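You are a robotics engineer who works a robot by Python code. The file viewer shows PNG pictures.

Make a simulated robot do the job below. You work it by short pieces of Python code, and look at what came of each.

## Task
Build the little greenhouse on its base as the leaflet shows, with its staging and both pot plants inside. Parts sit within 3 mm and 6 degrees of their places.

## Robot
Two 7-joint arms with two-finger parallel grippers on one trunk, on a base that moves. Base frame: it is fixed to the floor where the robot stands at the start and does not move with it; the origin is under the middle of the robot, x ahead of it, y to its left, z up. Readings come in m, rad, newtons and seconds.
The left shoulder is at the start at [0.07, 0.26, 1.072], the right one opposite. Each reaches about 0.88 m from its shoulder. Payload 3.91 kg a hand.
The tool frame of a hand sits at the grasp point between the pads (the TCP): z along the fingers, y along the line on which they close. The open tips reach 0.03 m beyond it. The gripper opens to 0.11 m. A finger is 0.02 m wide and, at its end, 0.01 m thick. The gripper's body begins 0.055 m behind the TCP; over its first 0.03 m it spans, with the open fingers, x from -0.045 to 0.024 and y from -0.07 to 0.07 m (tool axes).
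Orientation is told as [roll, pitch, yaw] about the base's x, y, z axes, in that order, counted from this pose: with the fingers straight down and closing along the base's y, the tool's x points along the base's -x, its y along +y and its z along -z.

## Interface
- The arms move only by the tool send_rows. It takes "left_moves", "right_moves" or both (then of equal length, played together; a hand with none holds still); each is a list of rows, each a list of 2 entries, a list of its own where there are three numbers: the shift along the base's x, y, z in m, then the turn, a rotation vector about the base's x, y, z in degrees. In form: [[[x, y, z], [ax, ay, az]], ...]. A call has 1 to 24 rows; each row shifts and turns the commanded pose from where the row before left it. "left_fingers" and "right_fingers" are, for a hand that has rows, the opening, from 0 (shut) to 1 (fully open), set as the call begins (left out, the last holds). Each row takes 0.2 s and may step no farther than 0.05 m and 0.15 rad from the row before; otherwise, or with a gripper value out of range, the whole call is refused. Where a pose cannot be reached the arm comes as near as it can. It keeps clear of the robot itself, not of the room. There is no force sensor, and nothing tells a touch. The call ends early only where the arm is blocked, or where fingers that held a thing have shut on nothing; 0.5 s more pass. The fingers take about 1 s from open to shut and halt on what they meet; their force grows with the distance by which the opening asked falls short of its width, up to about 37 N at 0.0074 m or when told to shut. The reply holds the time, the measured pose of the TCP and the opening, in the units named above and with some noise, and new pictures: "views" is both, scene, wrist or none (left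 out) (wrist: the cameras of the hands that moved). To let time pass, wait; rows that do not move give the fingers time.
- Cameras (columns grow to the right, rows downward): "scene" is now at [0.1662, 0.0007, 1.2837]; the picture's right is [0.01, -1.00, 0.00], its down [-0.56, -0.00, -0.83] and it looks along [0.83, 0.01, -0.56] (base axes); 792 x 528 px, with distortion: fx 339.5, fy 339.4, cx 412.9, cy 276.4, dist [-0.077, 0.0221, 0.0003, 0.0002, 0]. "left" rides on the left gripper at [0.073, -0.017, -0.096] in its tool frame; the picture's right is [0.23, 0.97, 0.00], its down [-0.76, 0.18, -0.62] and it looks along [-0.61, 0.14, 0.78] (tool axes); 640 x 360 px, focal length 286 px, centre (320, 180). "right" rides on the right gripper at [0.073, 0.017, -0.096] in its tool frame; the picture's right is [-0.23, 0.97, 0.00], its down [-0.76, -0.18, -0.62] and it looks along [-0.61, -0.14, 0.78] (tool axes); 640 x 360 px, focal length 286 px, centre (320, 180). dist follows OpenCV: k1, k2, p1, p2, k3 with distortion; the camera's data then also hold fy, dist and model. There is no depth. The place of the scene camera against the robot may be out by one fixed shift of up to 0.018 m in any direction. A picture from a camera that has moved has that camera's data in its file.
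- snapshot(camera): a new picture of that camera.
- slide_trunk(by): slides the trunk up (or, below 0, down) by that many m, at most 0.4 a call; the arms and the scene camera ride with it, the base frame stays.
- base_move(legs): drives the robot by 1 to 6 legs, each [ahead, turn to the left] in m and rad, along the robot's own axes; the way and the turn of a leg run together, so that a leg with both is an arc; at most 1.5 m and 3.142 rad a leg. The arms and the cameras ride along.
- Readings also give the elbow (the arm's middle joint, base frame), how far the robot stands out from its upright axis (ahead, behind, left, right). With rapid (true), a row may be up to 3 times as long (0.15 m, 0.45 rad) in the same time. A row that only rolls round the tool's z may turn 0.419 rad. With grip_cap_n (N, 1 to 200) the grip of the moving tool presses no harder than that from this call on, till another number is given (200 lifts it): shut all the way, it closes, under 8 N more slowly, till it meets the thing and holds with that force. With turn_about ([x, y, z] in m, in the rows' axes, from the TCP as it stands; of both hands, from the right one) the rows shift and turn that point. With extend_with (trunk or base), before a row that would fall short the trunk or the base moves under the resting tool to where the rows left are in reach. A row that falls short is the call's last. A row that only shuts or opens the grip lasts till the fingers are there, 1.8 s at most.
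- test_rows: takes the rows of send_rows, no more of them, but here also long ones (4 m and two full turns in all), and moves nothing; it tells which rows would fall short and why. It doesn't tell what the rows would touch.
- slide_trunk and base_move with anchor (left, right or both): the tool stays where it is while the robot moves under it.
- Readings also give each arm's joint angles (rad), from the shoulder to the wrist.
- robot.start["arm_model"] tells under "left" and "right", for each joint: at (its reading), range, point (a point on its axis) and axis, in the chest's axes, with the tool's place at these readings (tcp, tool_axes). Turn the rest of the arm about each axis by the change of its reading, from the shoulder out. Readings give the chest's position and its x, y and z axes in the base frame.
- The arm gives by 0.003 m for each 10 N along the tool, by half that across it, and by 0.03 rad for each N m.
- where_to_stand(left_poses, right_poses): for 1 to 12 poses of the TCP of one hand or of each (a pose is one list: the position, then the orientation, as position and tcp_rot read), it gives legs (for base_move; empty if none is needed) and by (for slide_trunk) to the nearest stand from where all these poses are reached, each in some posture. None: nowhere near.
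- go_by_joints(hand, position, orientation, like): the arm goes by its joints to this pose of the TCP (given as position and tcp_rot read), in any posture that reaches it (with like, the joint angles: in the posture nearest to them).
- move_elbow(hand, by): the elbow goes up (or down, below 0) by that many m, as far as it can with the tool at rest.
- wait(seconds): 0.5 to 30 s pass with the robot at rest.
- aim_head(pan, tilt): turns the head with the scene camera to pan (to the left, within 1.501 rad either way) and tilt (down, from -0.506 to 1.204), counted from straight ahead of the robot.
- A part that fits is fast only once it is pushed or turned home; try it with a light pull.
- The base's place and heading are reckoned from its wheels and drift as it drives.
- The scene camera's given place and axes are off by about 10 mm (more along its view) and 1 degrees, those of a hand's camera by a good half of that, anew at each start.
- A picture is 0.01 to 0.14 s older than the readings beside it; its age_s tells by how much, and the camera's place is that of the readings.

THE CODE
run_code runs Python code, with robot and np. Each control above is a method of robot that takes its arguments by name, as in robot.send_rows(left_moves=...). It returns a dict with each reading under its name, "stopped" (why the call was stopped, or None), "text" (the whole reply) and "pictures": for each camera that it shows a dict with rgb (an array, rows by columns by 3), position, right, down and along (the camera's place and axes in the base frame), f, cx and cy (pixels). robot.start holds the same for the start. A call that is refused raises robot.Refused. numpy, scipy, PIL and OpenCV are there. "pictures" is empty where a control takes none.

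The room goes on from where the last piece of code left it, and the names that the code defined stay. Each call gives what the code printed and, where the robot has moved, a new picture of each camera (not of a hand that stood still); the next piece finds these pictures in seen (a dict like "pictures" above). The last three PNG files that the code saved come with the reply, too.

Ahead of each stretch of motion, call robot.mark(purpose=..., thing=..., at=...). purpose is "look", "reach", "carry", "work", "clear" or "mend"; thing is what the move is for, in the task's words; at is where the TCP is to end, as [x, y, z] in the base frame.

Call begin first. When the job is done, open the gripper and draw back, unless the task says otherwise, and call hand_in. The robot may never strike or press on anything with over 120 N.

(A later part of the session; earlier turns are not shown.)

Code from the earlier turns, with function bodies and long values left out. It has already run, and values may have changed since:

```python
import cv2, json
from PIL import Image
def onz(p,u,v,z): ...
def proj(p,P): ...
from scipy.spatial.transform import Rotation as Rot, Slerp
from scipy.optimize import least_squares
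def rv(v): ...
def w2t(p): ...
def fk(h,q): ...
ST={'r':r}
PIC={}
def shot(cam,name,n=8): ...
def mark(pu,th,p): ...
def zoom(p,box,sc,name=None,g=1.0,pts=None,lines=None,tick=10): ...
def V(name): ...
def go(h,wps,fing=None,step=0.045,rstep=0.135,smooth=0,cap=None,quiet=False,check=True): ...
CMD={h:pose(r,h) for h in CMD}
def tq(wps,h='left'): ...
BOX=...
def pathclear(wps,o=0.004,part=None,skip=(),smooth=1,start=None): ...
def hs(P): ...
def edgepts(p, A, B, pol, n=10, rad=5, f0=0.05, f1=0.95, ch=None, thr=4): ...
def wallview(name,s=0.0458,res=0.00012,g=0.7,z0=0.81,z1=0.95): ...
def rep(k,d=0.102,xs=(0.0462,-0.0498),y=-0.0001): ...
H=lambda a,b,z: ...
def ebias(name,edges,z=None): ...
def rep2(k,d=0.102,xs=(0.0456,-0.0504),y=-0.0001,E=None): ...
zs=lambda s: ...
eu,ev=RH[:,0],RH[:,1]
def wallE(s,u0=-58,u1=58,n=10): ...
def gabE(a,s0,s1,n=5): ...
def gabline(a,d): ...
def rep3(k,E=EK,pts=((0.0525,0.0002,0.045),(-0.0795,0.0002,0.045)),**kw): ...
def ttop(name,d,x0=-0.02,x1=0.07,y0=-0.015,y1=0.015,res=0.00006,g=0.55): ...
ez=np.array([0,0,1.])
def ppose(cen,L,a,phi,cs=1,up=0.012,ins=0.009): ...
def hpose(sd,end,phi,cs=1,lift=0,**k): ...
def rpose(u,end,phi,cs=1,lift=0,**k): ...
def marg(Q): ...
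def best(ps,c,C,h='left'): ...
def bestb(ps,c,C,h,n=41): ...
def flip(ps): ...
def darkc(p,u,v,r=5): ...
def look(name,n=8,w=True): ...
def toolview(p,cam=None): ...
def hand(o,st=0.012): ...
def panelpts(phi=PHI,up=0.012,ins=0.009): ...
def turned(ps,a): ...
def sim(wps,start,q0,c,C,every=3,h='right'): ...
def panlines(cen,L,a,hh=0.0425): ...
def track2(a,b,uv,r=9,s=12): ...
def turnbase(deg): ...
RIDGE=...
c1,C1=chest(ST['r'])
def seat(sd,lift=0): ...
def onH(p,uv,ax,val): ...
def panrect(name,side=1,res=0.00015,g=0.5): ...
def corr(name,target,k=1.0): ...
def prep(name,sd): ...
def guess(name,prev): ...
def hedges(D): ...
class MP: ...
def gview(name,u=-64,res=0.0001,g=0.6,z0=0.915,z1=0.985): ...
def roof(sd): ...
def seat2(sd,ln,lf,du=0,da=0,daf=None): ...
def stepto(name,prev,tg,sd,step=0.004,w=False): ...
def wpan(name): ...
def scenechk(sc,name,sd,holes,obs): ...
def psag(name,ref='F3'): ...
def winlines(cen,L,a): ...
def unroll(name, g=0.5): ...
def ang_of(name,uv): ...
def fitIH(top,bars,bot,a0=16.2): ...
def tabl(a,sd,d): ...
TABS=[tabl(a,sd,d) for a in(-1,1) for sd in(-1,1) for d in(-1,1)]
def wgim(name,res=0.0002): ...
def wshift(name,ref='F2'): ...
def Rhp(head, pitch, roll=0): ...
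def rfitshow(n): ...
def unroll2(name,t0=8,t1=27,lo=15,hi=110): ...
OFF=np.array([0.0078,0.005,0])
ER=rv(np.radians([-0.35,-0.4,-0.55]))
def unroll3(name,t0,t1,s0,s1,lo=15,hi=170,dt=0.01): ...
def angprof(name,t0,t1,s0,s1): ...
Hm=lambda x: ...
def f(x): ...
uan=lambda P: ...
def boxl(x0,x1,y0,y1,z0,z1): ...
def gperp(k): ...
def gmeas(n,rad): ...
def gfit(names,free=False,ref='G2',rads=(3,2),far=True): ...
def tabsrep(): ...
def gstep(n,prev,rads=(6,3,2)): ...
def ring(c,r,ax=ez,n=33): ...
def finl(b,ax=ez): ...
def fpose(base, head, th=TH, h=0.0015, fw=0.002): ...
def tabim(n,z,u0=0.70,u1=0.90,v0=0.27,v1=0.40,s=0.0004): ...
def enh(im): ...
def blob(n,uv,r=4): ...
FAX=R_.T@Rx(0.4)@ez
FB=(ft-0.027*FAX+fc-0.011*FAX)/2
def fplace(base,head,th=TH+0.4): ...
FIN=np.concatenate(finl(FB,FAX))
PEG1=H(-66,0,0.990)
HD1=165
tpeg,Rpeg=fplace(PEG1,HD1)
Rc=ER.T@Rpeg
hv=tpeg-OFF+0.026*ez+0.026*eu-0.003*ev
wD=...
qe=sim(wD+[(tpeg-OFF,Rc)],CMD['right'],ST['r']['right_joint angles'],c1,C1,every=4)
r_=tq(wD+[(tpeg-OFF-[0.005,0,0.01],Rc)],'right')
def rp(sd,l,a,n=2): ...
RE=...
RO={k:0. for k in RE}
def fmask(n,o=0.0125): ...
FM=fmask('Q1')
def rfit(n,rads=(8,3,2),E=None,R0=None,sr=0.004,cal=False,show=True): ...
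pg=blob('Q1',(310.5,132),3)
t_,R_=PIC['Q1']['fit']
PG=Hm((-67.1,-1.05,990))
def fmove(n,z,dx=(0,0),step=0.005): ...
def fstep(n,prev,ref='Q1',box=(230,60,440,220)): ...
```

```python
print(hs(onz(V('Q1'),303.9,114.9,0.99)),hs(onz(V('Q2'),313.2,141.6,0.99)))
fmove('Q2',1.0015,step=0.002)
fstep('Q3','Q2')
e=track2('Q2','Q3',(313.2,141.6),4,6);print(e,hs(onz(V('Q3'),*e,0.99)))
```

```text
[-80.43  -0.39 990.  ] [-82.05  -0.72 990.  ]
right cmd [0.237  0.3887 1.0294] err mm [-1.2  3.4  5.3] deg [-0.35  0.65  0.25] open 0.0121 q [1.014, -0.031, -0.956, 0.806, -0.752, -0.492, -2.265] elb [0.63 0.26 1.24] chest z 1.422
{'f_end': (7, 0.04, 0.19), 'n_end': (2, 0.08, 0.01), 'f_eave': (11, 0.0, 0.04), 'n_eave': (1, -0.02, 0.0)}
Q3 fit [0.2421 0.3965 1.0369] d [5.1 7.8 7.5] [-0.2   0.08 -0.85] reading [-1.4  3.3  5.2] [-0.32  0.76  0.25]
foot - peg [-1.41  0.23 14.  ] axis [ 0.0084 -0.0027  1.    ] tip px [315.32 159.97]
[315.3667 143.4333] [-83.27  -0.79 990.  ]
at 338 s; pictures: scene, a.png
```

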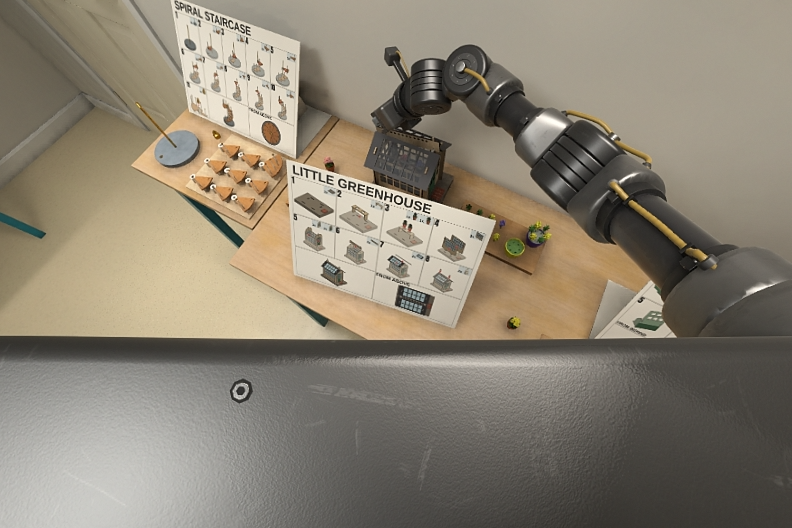

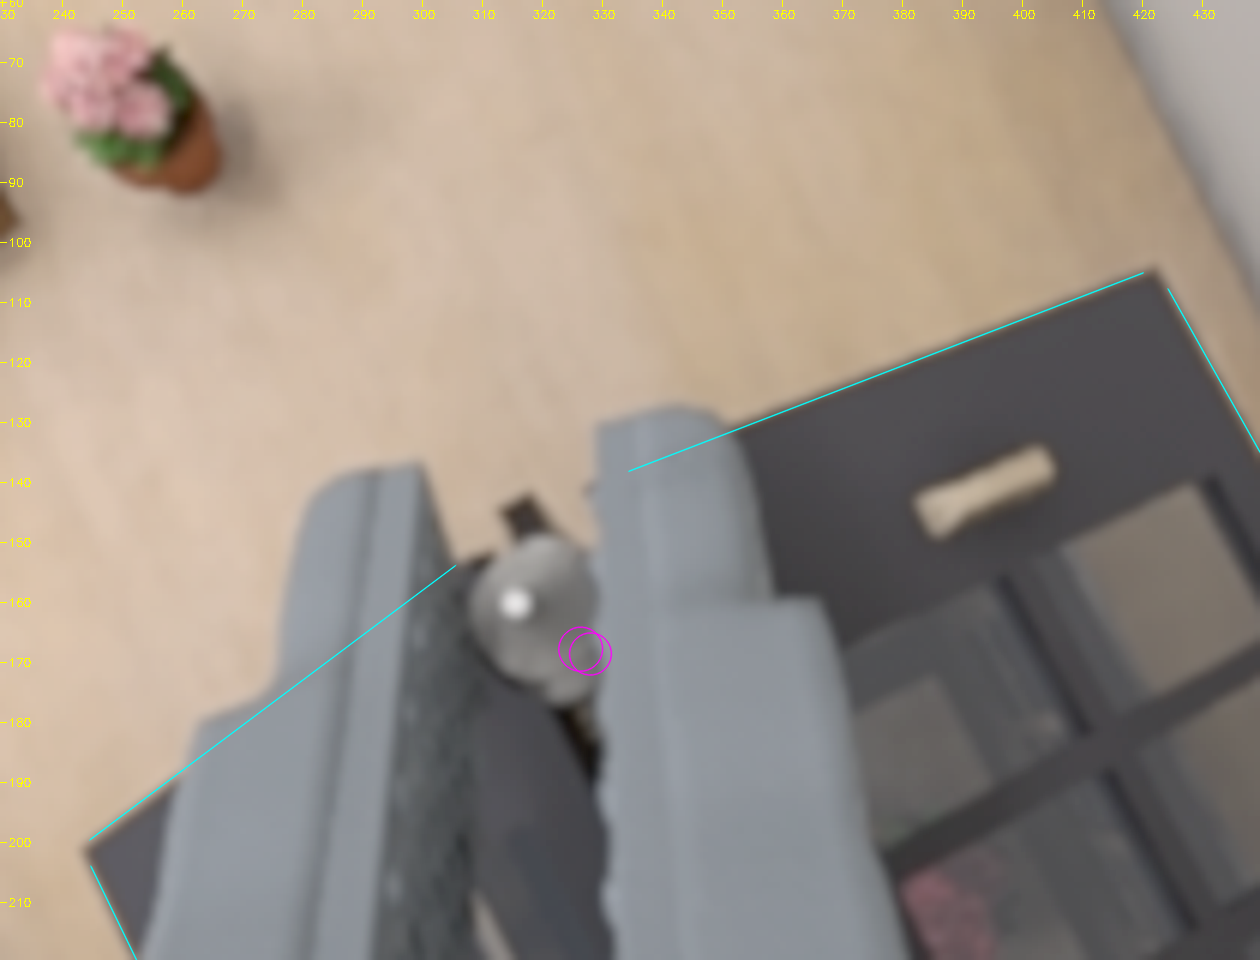

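```python
def fkpos(n):
    r=PIC[n]['r'];pp,RR_,_,_=fk('right',np.array(r['right_joint angles']));C=np.array(r['chest axes']).T;return w2t(np.array(r['chest position'])+C@pp)
for n in('P2','P3','P4','P5','G3','G5','Q1','Q2','Q3'): print(n,((fkpos(n)-PIC[n]['cmd'][0])*1000).round(1))
sc=shot('scene','scQ3',16)
Image.fromarray(np.hstack([zoom(PIC[k],(355,95,460,200),6,None,0.7) for k in('scP1','scQ3')])).save('a.png')
Image.fromarray(np.hstack([zoom(PIC[k],(295,125,345,205),11,None,0.6) for k in('Q2','Q3')])).save('b.png')
for u in[(200,85),(163,113),(195,170),(23,152),(250,74),(84,115),(419,101),(392,137),(242,198),(313,142),(412,181),(440,230)]:
    print(u,(track2('Q2','Q3',u,6,6)-u).round(2))
```

```text
P2 [-0.5  3.5  1.1]
P3 [-1.2  3.8  2.1]
P4 [-0.9  4.1  2.2]
P5 [-0.5  4.1  2.7]
G3 [0.  2.8 4. ]
G5 [-0.8  3.1  3. ]
Q1 [-2.2  2.   0.9]
Q2 [0.5 3.7 2. ]
Q3 [-0.7  4.3  4.6]
(200, 85) [1.33 1.83]
(163, 113) [0.83 1.83]
(195, 170) [0.83 2.  ]
(23, 152) [0.33 1.5 ]
(250, 74) [1.5 2. ]
(84, 115) [0.5  1.67]
(419, 101) [3.   3.33]
(392, 137) [4.67 3.17]
(242, 198) [1.67 3.33]
(313, 142) [1.67 1.17]
(412, 181) [3.17 4.17]
(440, 230) [2.83 3.5 ]
at 338 s; pictures: a.png, b.png
```

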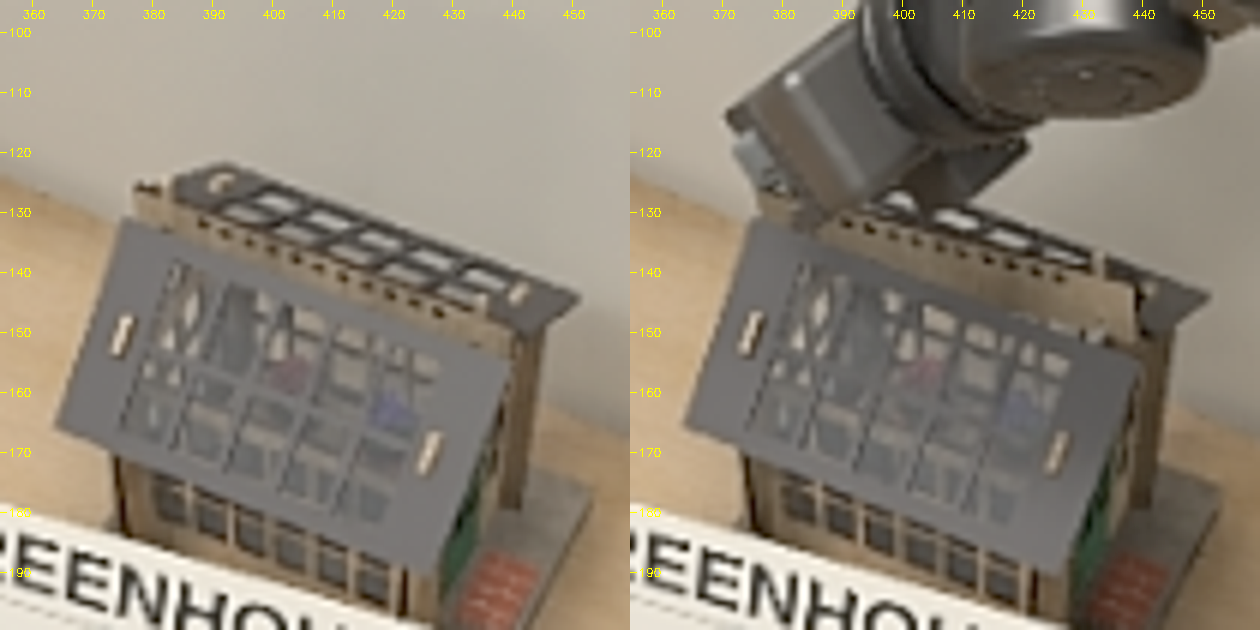

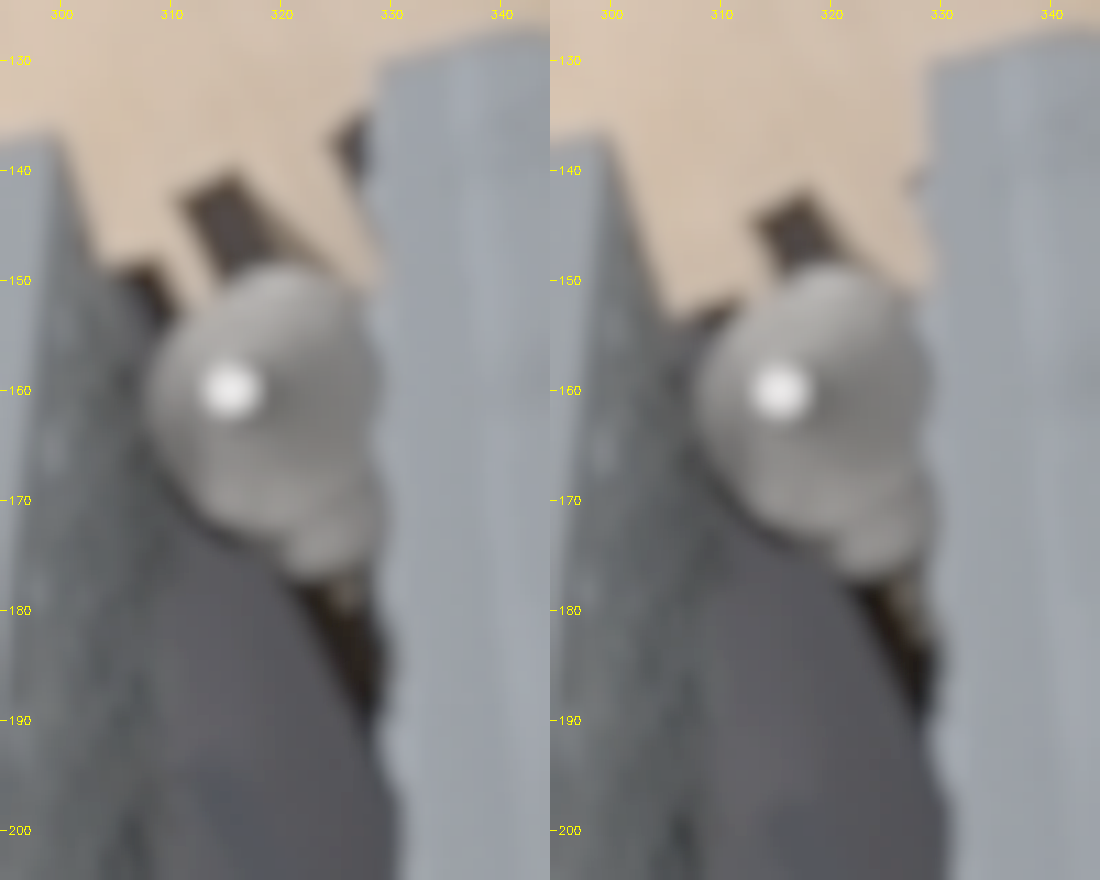

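```python
sc=shot('scene','scQ3',40)
Image.fromarray(np.vstack([zoom(PIC[k],(400,128,460,162),18,None,0.6,tick=5) for k in('scG6','scQ3')])).save('a.png')
look('Q3',32,w=False) if False else None
zoom(V('Q3'),(300,130,460,290),7,'b.png',0.45,lines=[RIDGE])
s=PIC['scQ3'];P0=Hm((80,0,990))
for d,nm in((eu,'u'),(ev,'v'),(ez,'z')): print(nm,(proj(s,P0+0.001*d)-proj(s,P0)).round(3))
print([k for k in PIC if k.startswith('scQ')])
```

```text
u [[0.416 0.159]]
v [[ 0.184 -0.317]]
z [[ 0.041 -0.319]]
['scQ1', 'scQ3']
at 338 s; pictures: a.png, b.png
```

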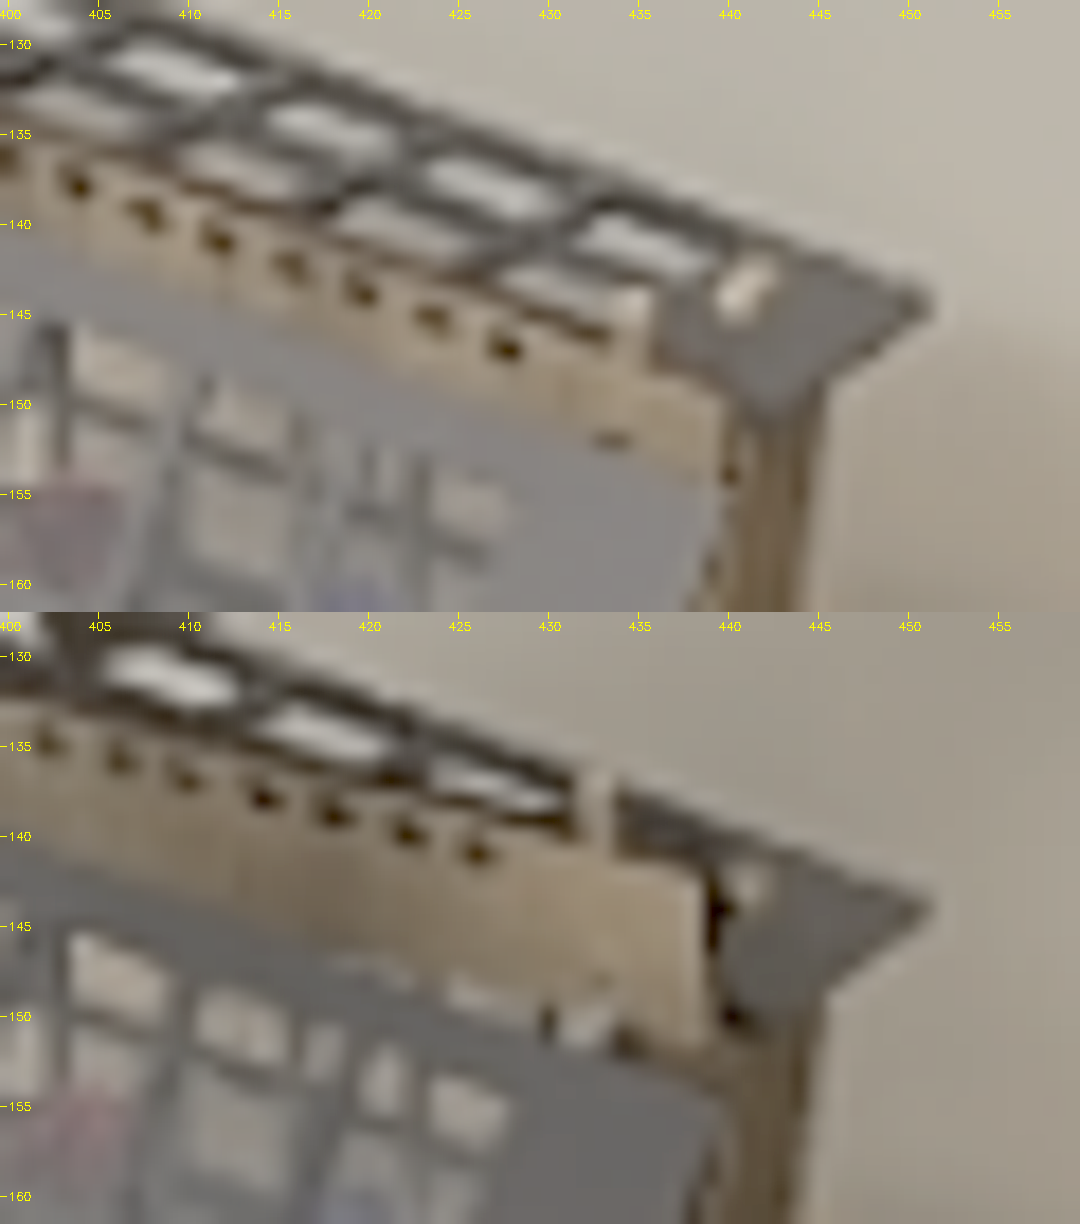

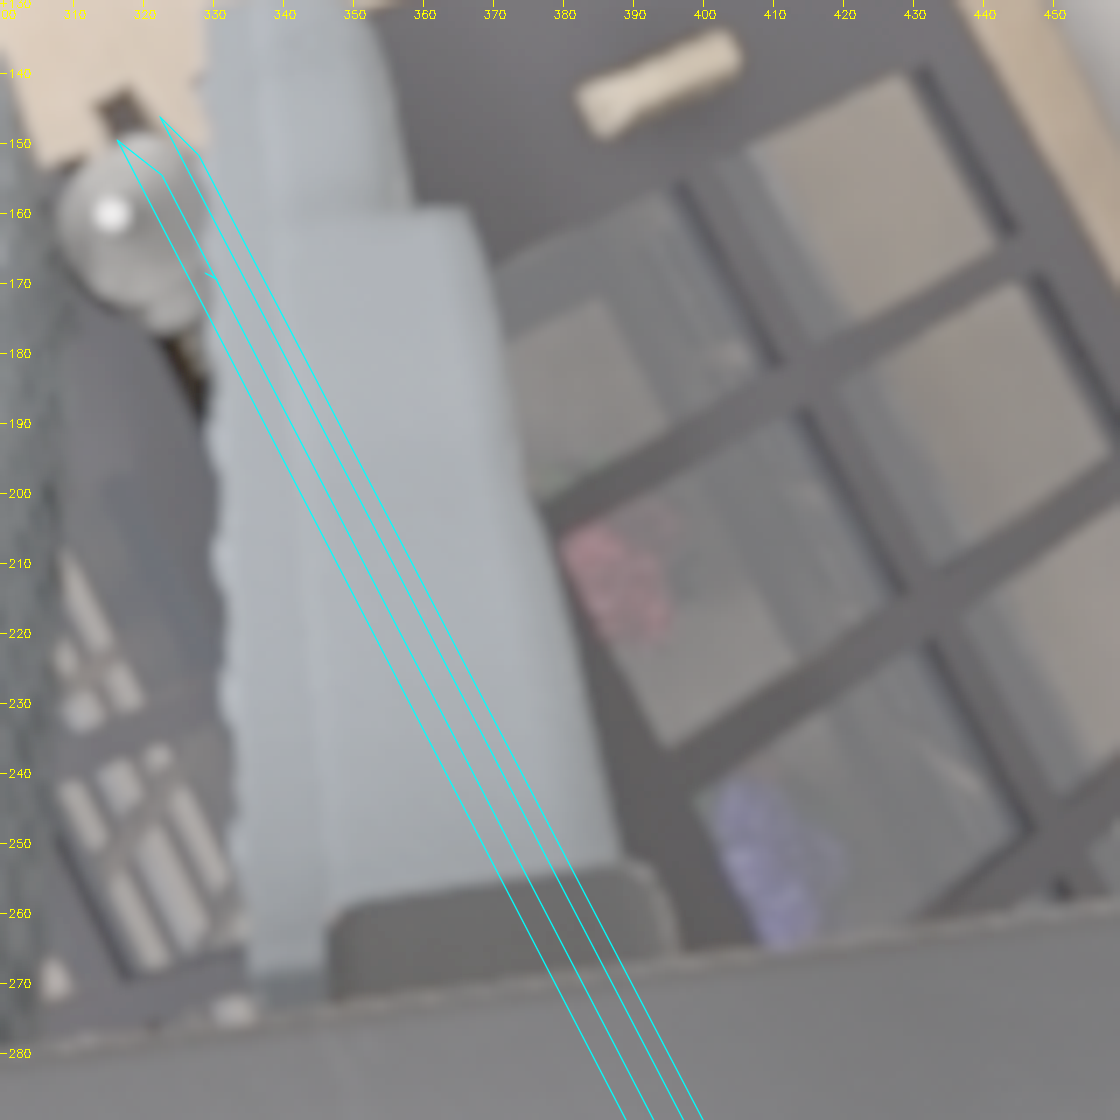

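```python
def rstep(n,prev):
    fstep(n,prev);sc=shot('scene','sc'+n,24);print('fk',((fkpos(n)-PIC[n]['cmd'][0])*1000).round(1))
    Image.fromarray(np.vstack([zoom(PIC[k],(400,128,460,162),16,None,0.6,tick=5) for k in('scG6','sc'+n)])).save('b.png')
mark('mend','ridge',CMD['right'][0]+0.004*eu+0.001*ev)
go('right',[(CMD['right'][0]+0.0016*eu+0.001*ev+0.0008*ez,CMD['right'][1])],step=0.0005)
rstep('Q4','Q3')
e=track2('Q3','Q4',(315.4,143.4),4,6);print(e,hs(onz(V('Q4'),*e,0.99)))
```

```text
right cmd [0.2386 0.3897 1.0302] err mm [-0.6  4.4  1.3] deg [-0.45  0.27  0.02] open 0.0121 q [1.014, -0.028, -0.956, 0.81, -0.759, -0.496, -2.262] elb [0.63 0.26 1.24] chest z 1.4223
{'f_end': (7, 0.06, 0.17), 'n_end': (3, -0.13, 0.05), 'f_eave': (11, 0.0, 0.11), 'n_eave': (2, 0.02, 0.05)}
Q4 fit [0.2445 0.3981 1.035 ] d [5.9 8.3 4.8] [-0.32 -0.42 -0.83] reading [-0.6  4.6  1.4] [-0.45  0.27  0.02]
foot - peg [ 1.34  1.63 12.02] axis [-0.0003 -0.0005  1.    ] tip px [315.33 159.96]
fk [-1.9  4.1  3.3]
[313.5667 143.2333] [-80.58  -0.13 990.  ]
at 340 s; pictures: scene, right, a.png, b.png
```

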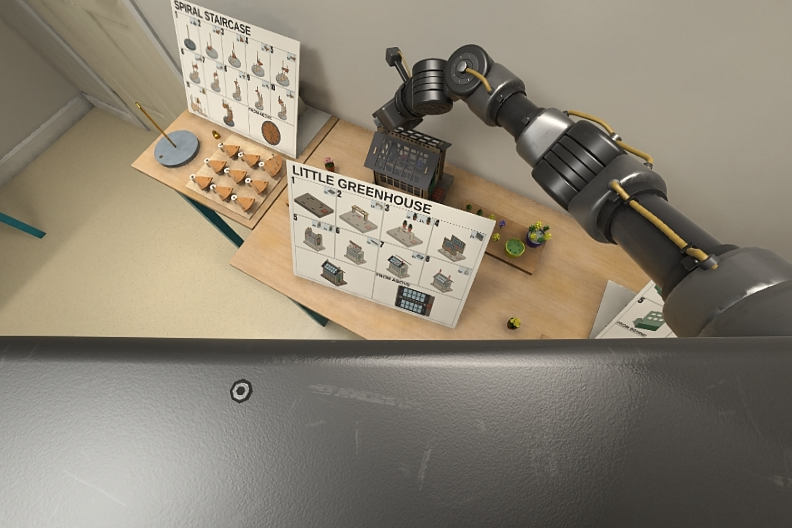

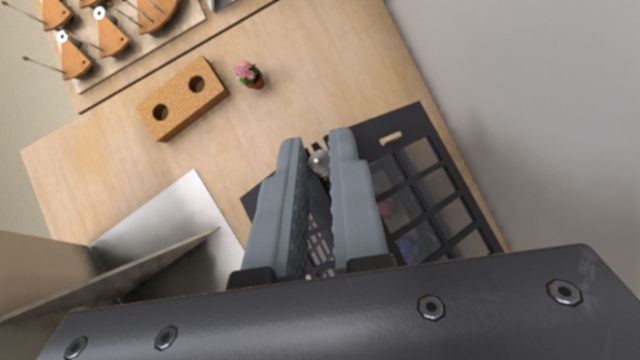

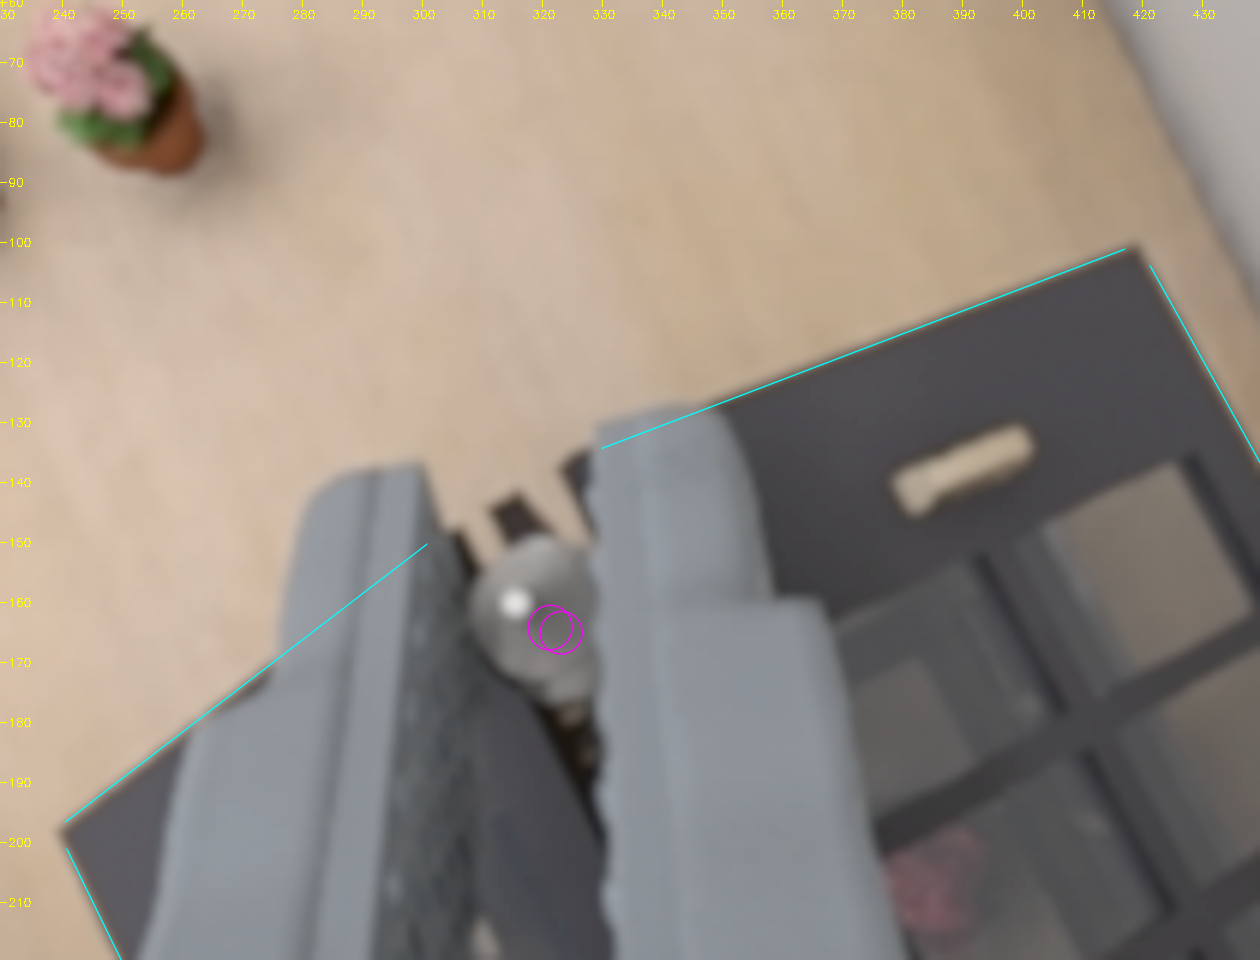

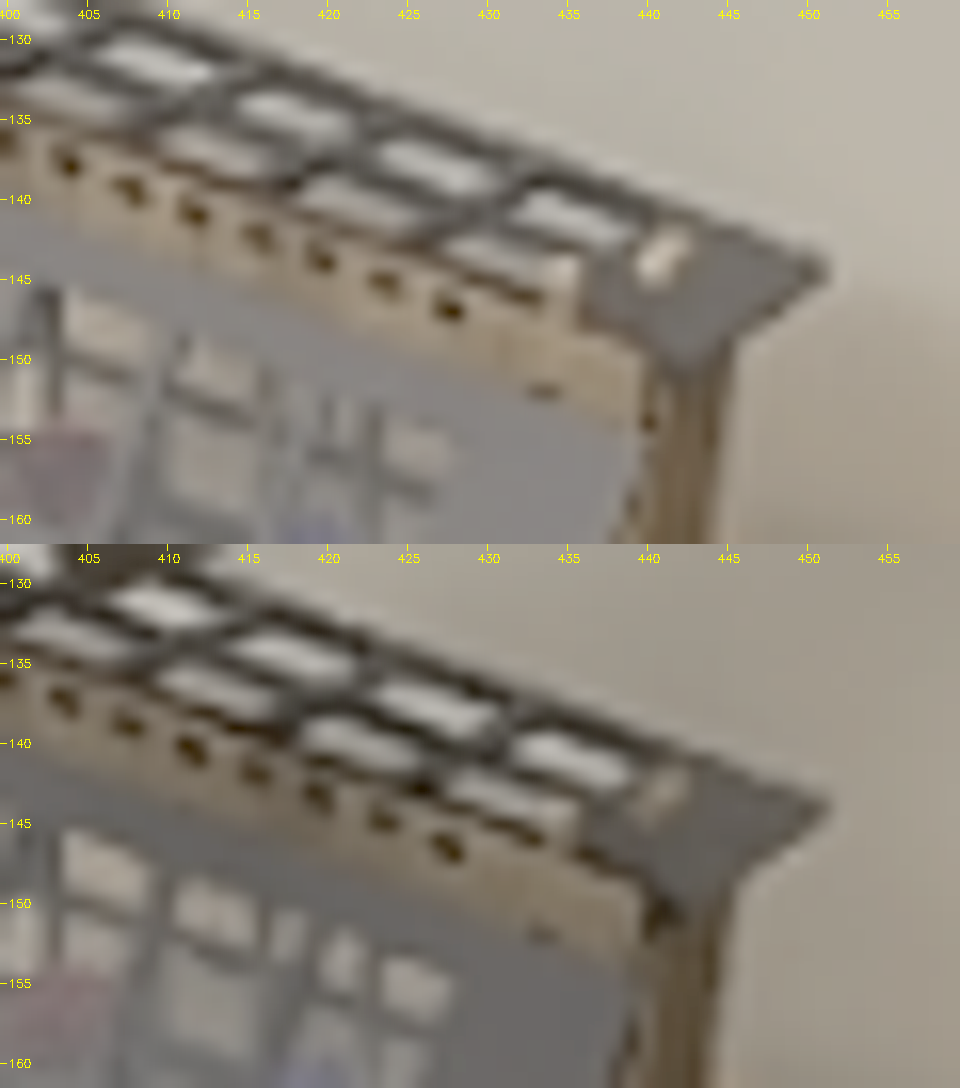

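```python
mark('work','first finial',CMD['right'][0]-0.007*ez)
go('right',[(CMD['right'][0]+0.0002*eu-0.0002*ev-0.003*ez,CMD['right'][1])],step=0.001)
rstep('Q5','Q4')
e=track2('Q4','Q5',(313.57,143.23),4,6);print(e,hs(onz(V('Q5'),*e,0.99)))
```

```text
right cmd [0.2388 0.3896 1.0272] err mm [-1.4  3.3  2. ] deg [-0.48  0.16  0.02] open 0.0121 q [1.011, -0.03, -0.962, 0.801, -0.75, -0.489, -2.267] elb [0.63 0.26 1.24] chest z 1.4223
{'f_end': (7, 0.05, 0.15), 'n_end': (3, -0.12, 0.01), 'f_eave': (11, 0.01, 0.15), 'n_eave': (2, 0.03, 0.0)}
Q5 fit [0.2443 0.3971 1.0311] d [5.5 7.6 3.9] [-0.32 -0.42 -0.81] reading [-1.4  3.2  2.1] [-0.45  0.27  0.02]
foot - peg [1.06 0.67 8.07] axis [-0.0003 -0.0005  1.    ] tip px [315.32 159.97]
fk [-2.2  3.8  2.7]
[313.7367 142.8967] [-80.18  -0.59 990.  ]
at 342 s; pictures: scene, right, a.png, b.png
```

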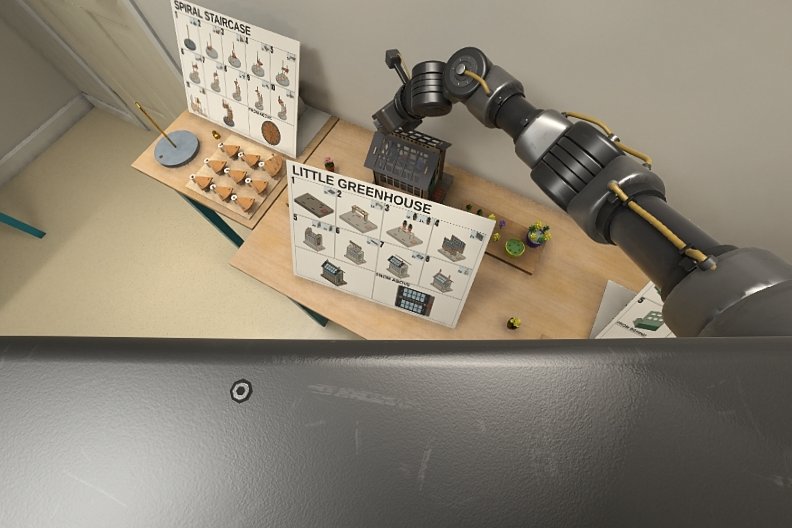

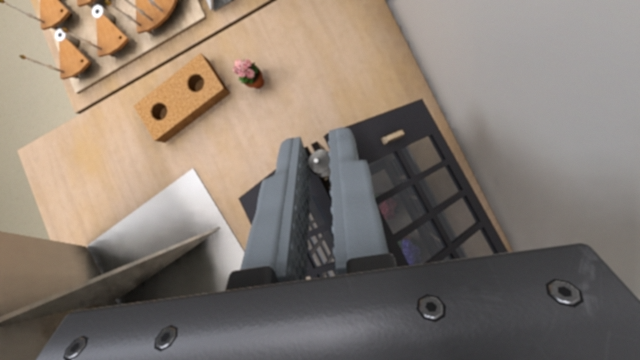

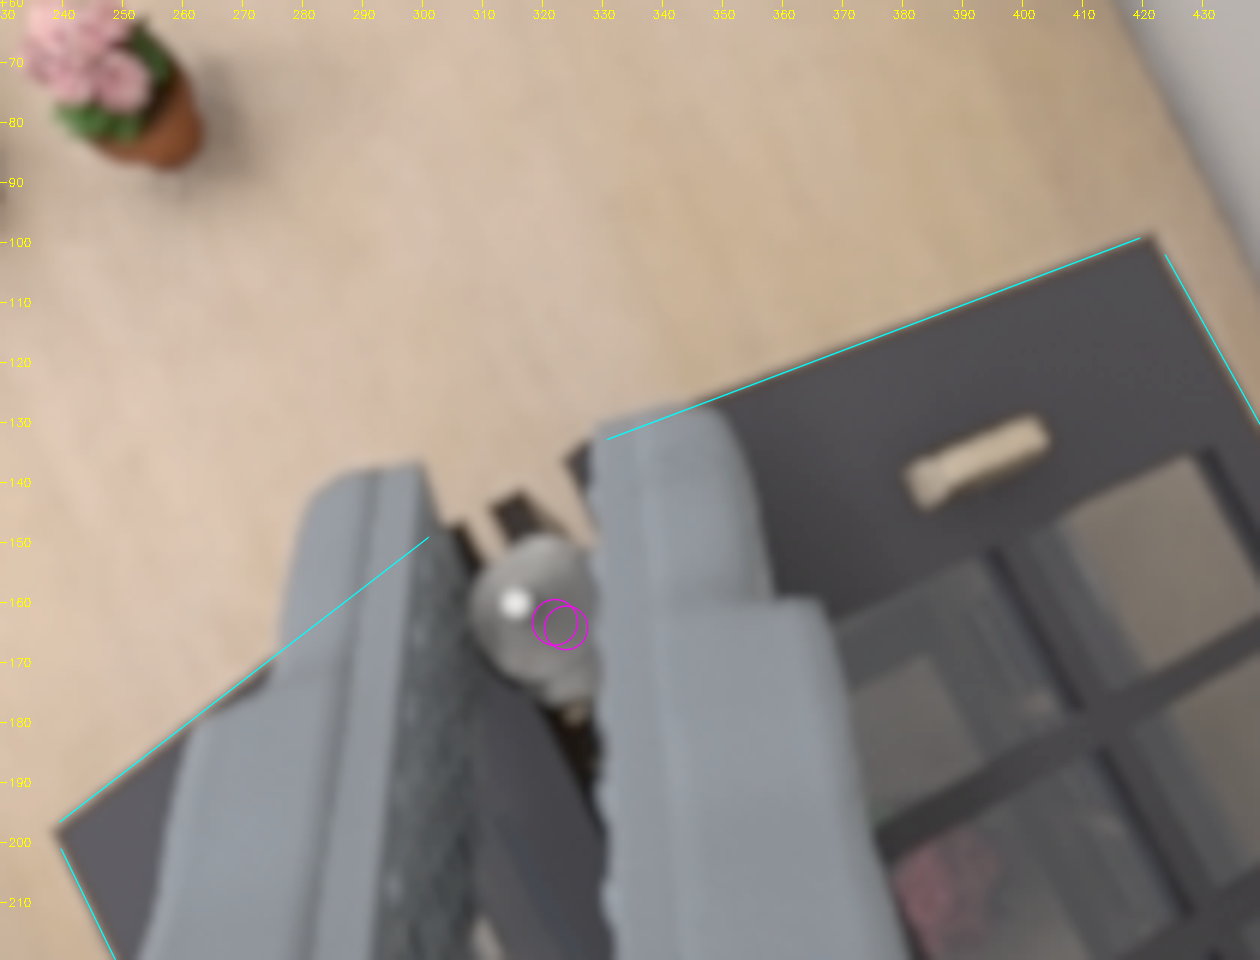

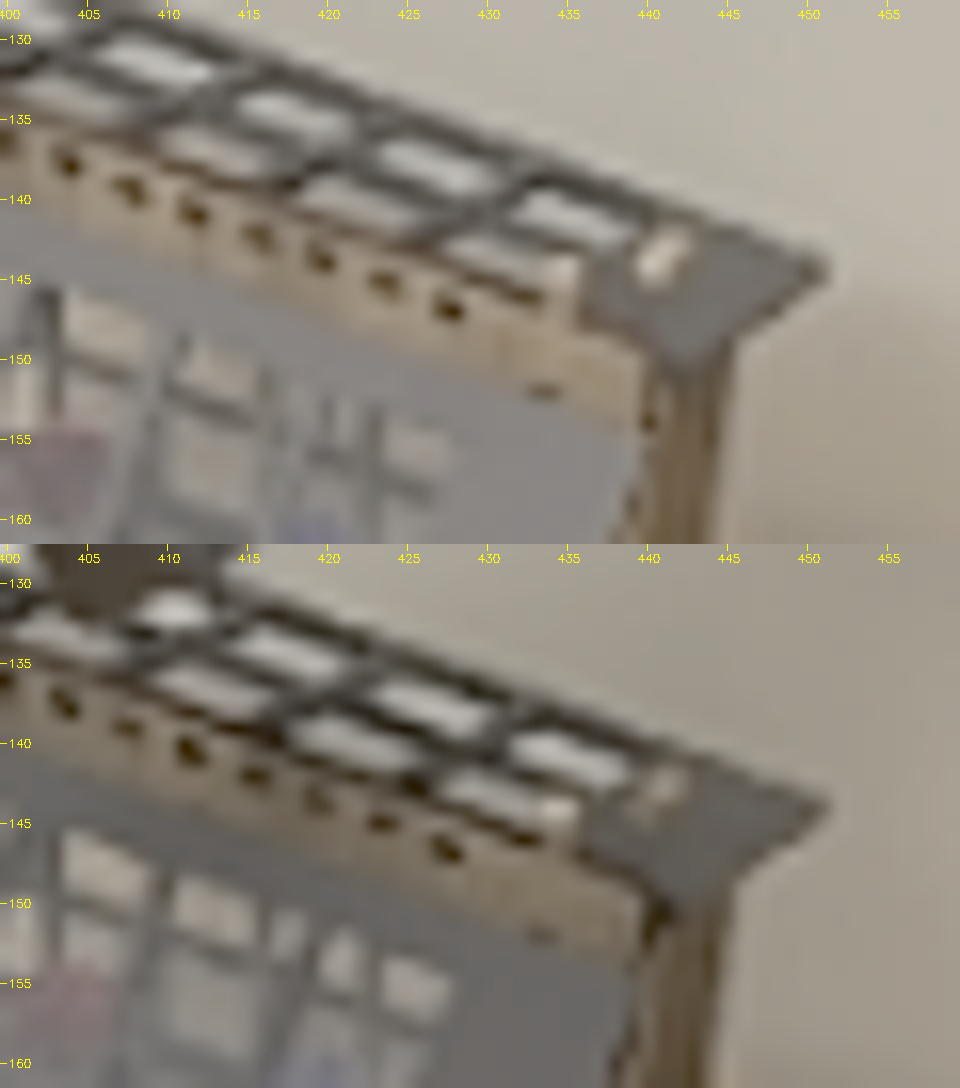

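```python
go('right',[(CMD['right'][0]+0.0005*eu+0.0001*ev-0.003*ez,CMD['right'][1])],step=0.001)
rstep('Q6','Q5')
e=track2('Q4','Q6',(313.57,143.23),4,6);print(e,hs(onz(V('Q6'),*e,0.99)))
```

```text
right cmd [0.2393 0.3897 1.0242] err mm [-2.1  3.2  3.1] deg [-0.46  0.39  0.17] open 0.0121 q [1.005, -0.026, -0.963, 0.808, -0.747, -0.489, -2.267] elb [0.63 0.26 1.24] chest z 1.4224
{'f_end': (7, 0.06, 0.15), 'n_end': (3, -0.11, 0.06), 'f_eave': (11, -0.09, 0.12), 'n_eave': (2, 0.02, 0.0)}
Q6 fit [0.245  0.3971 1.029 ] d [5.7 7.4 4.8] [-0.35 -0.35 -0.8 ] reading [1.  2.6 2.1] [-0.48  0.33  0.17]
foot - peg [1.77 0.58 6.05] axis [0.0008 0.     1.    ] tip px [315.42 159.97]
fk [-0.7  3.   2.6]
[312.9033 141.5633] [-79.94  -0.59 990.  ]
at 343 s; pictures: scene, a.png, b.png
```

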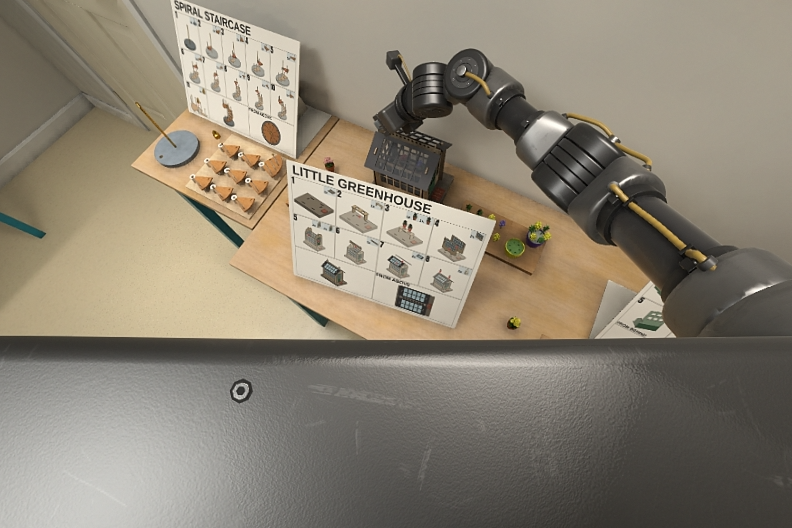

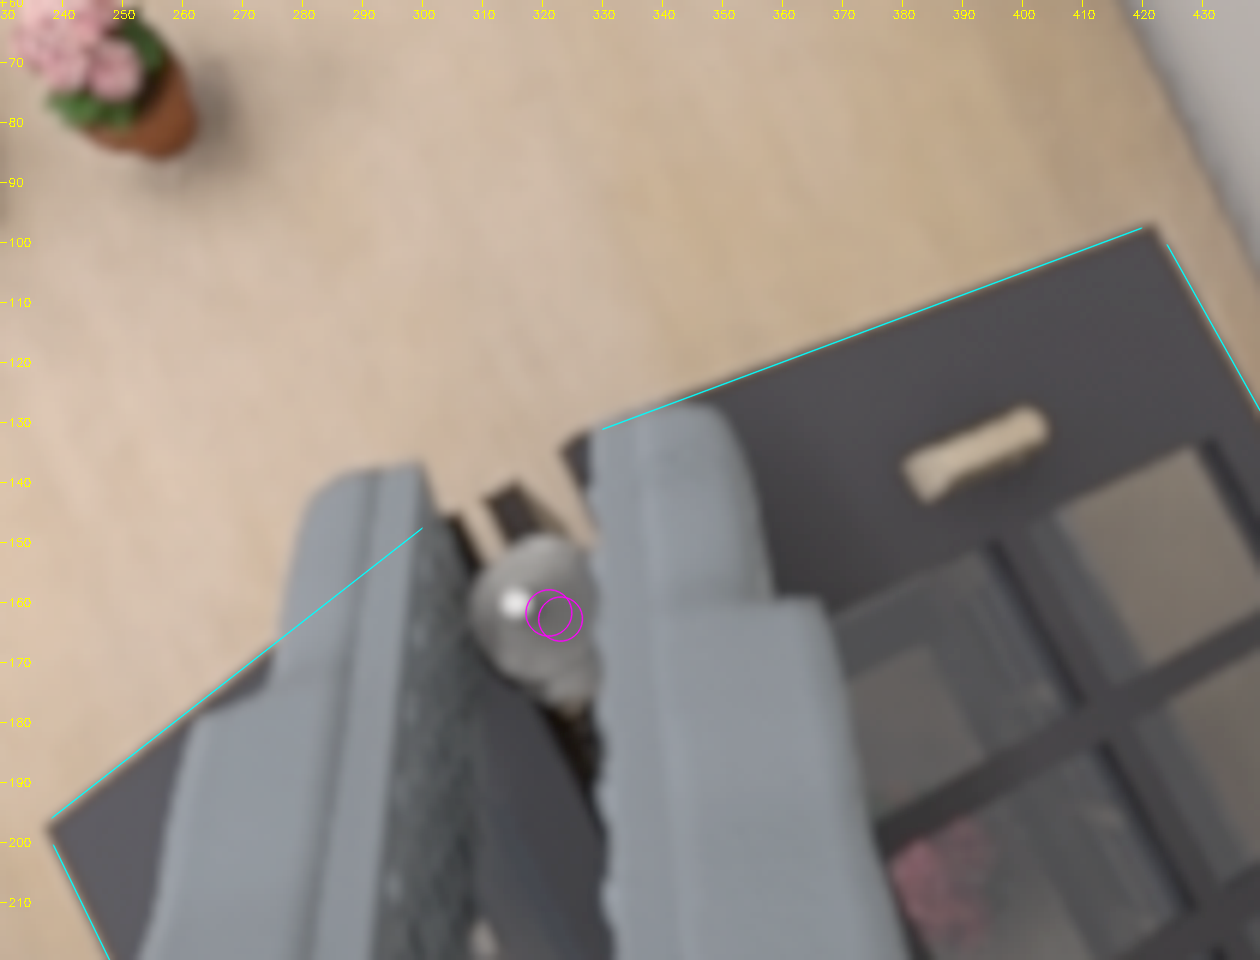

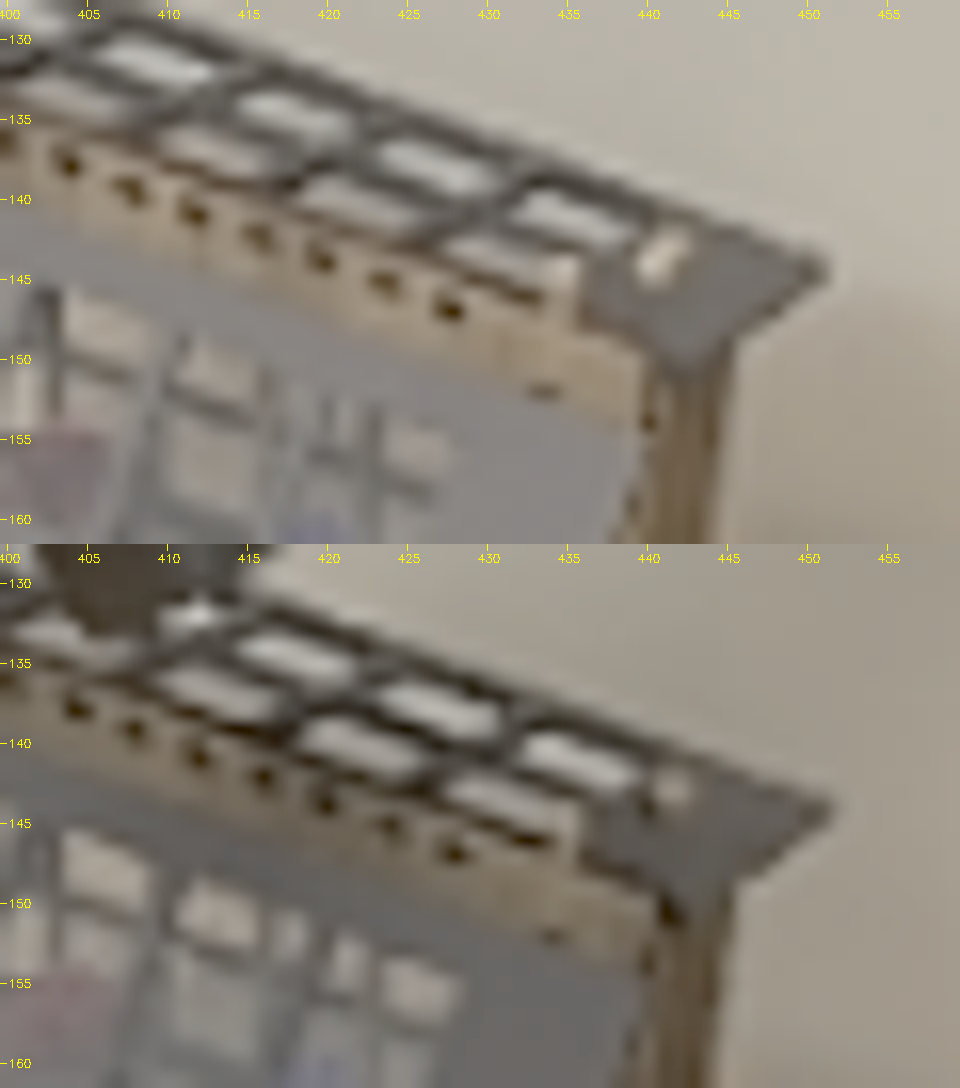

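```python
go('right',[(CMD['right'][0]-0.0002*eu-0.0025*ez,CMD['right'][1])],step=0.001)
rstep('Q7','Q6')
e=track2('Q4','Q7',(313.57,143.23),4,6);print(e,hs(onz(V('Q7'),*e,0.99)))
```

```text
right cmd [0.2391 0.3897 1.0217] err mm [0.6 2.6 4.4] deg [-0.36  0.42  0.1 ] open 0.0121 q [1.005, -0.028, -0.965, 0.801, -0.744, -0.485, -2.271] elb [0.63 0.26 1.24] chest z 1.4221
{'f_end': (7, 0.13, 0.19), 'n_end': (3, -0.07, 0.06), 'f_eave': (11, 0.0, 0.13), 'n_eave': (2, 0.03, 0.1)}
Q7 fit [0.2448 0.3969 1.0288] d [5.7 7.2 7.1] [-0.25 -0.31 -0.84] reading [0.6 2.6 4.4] [-0.38  0.37  0.1 ]
foot - peg [1.51 0.5  5.85] axis [ 0.0015 -0.0017  1.    ] tip px [315.38 159.88]
fk [-1.   2.3  5.2]
[312.7367 141.73  ] [-80.12  -0.75 990.  ]
at 345 s; pictures: scene, a.png, b.png
```

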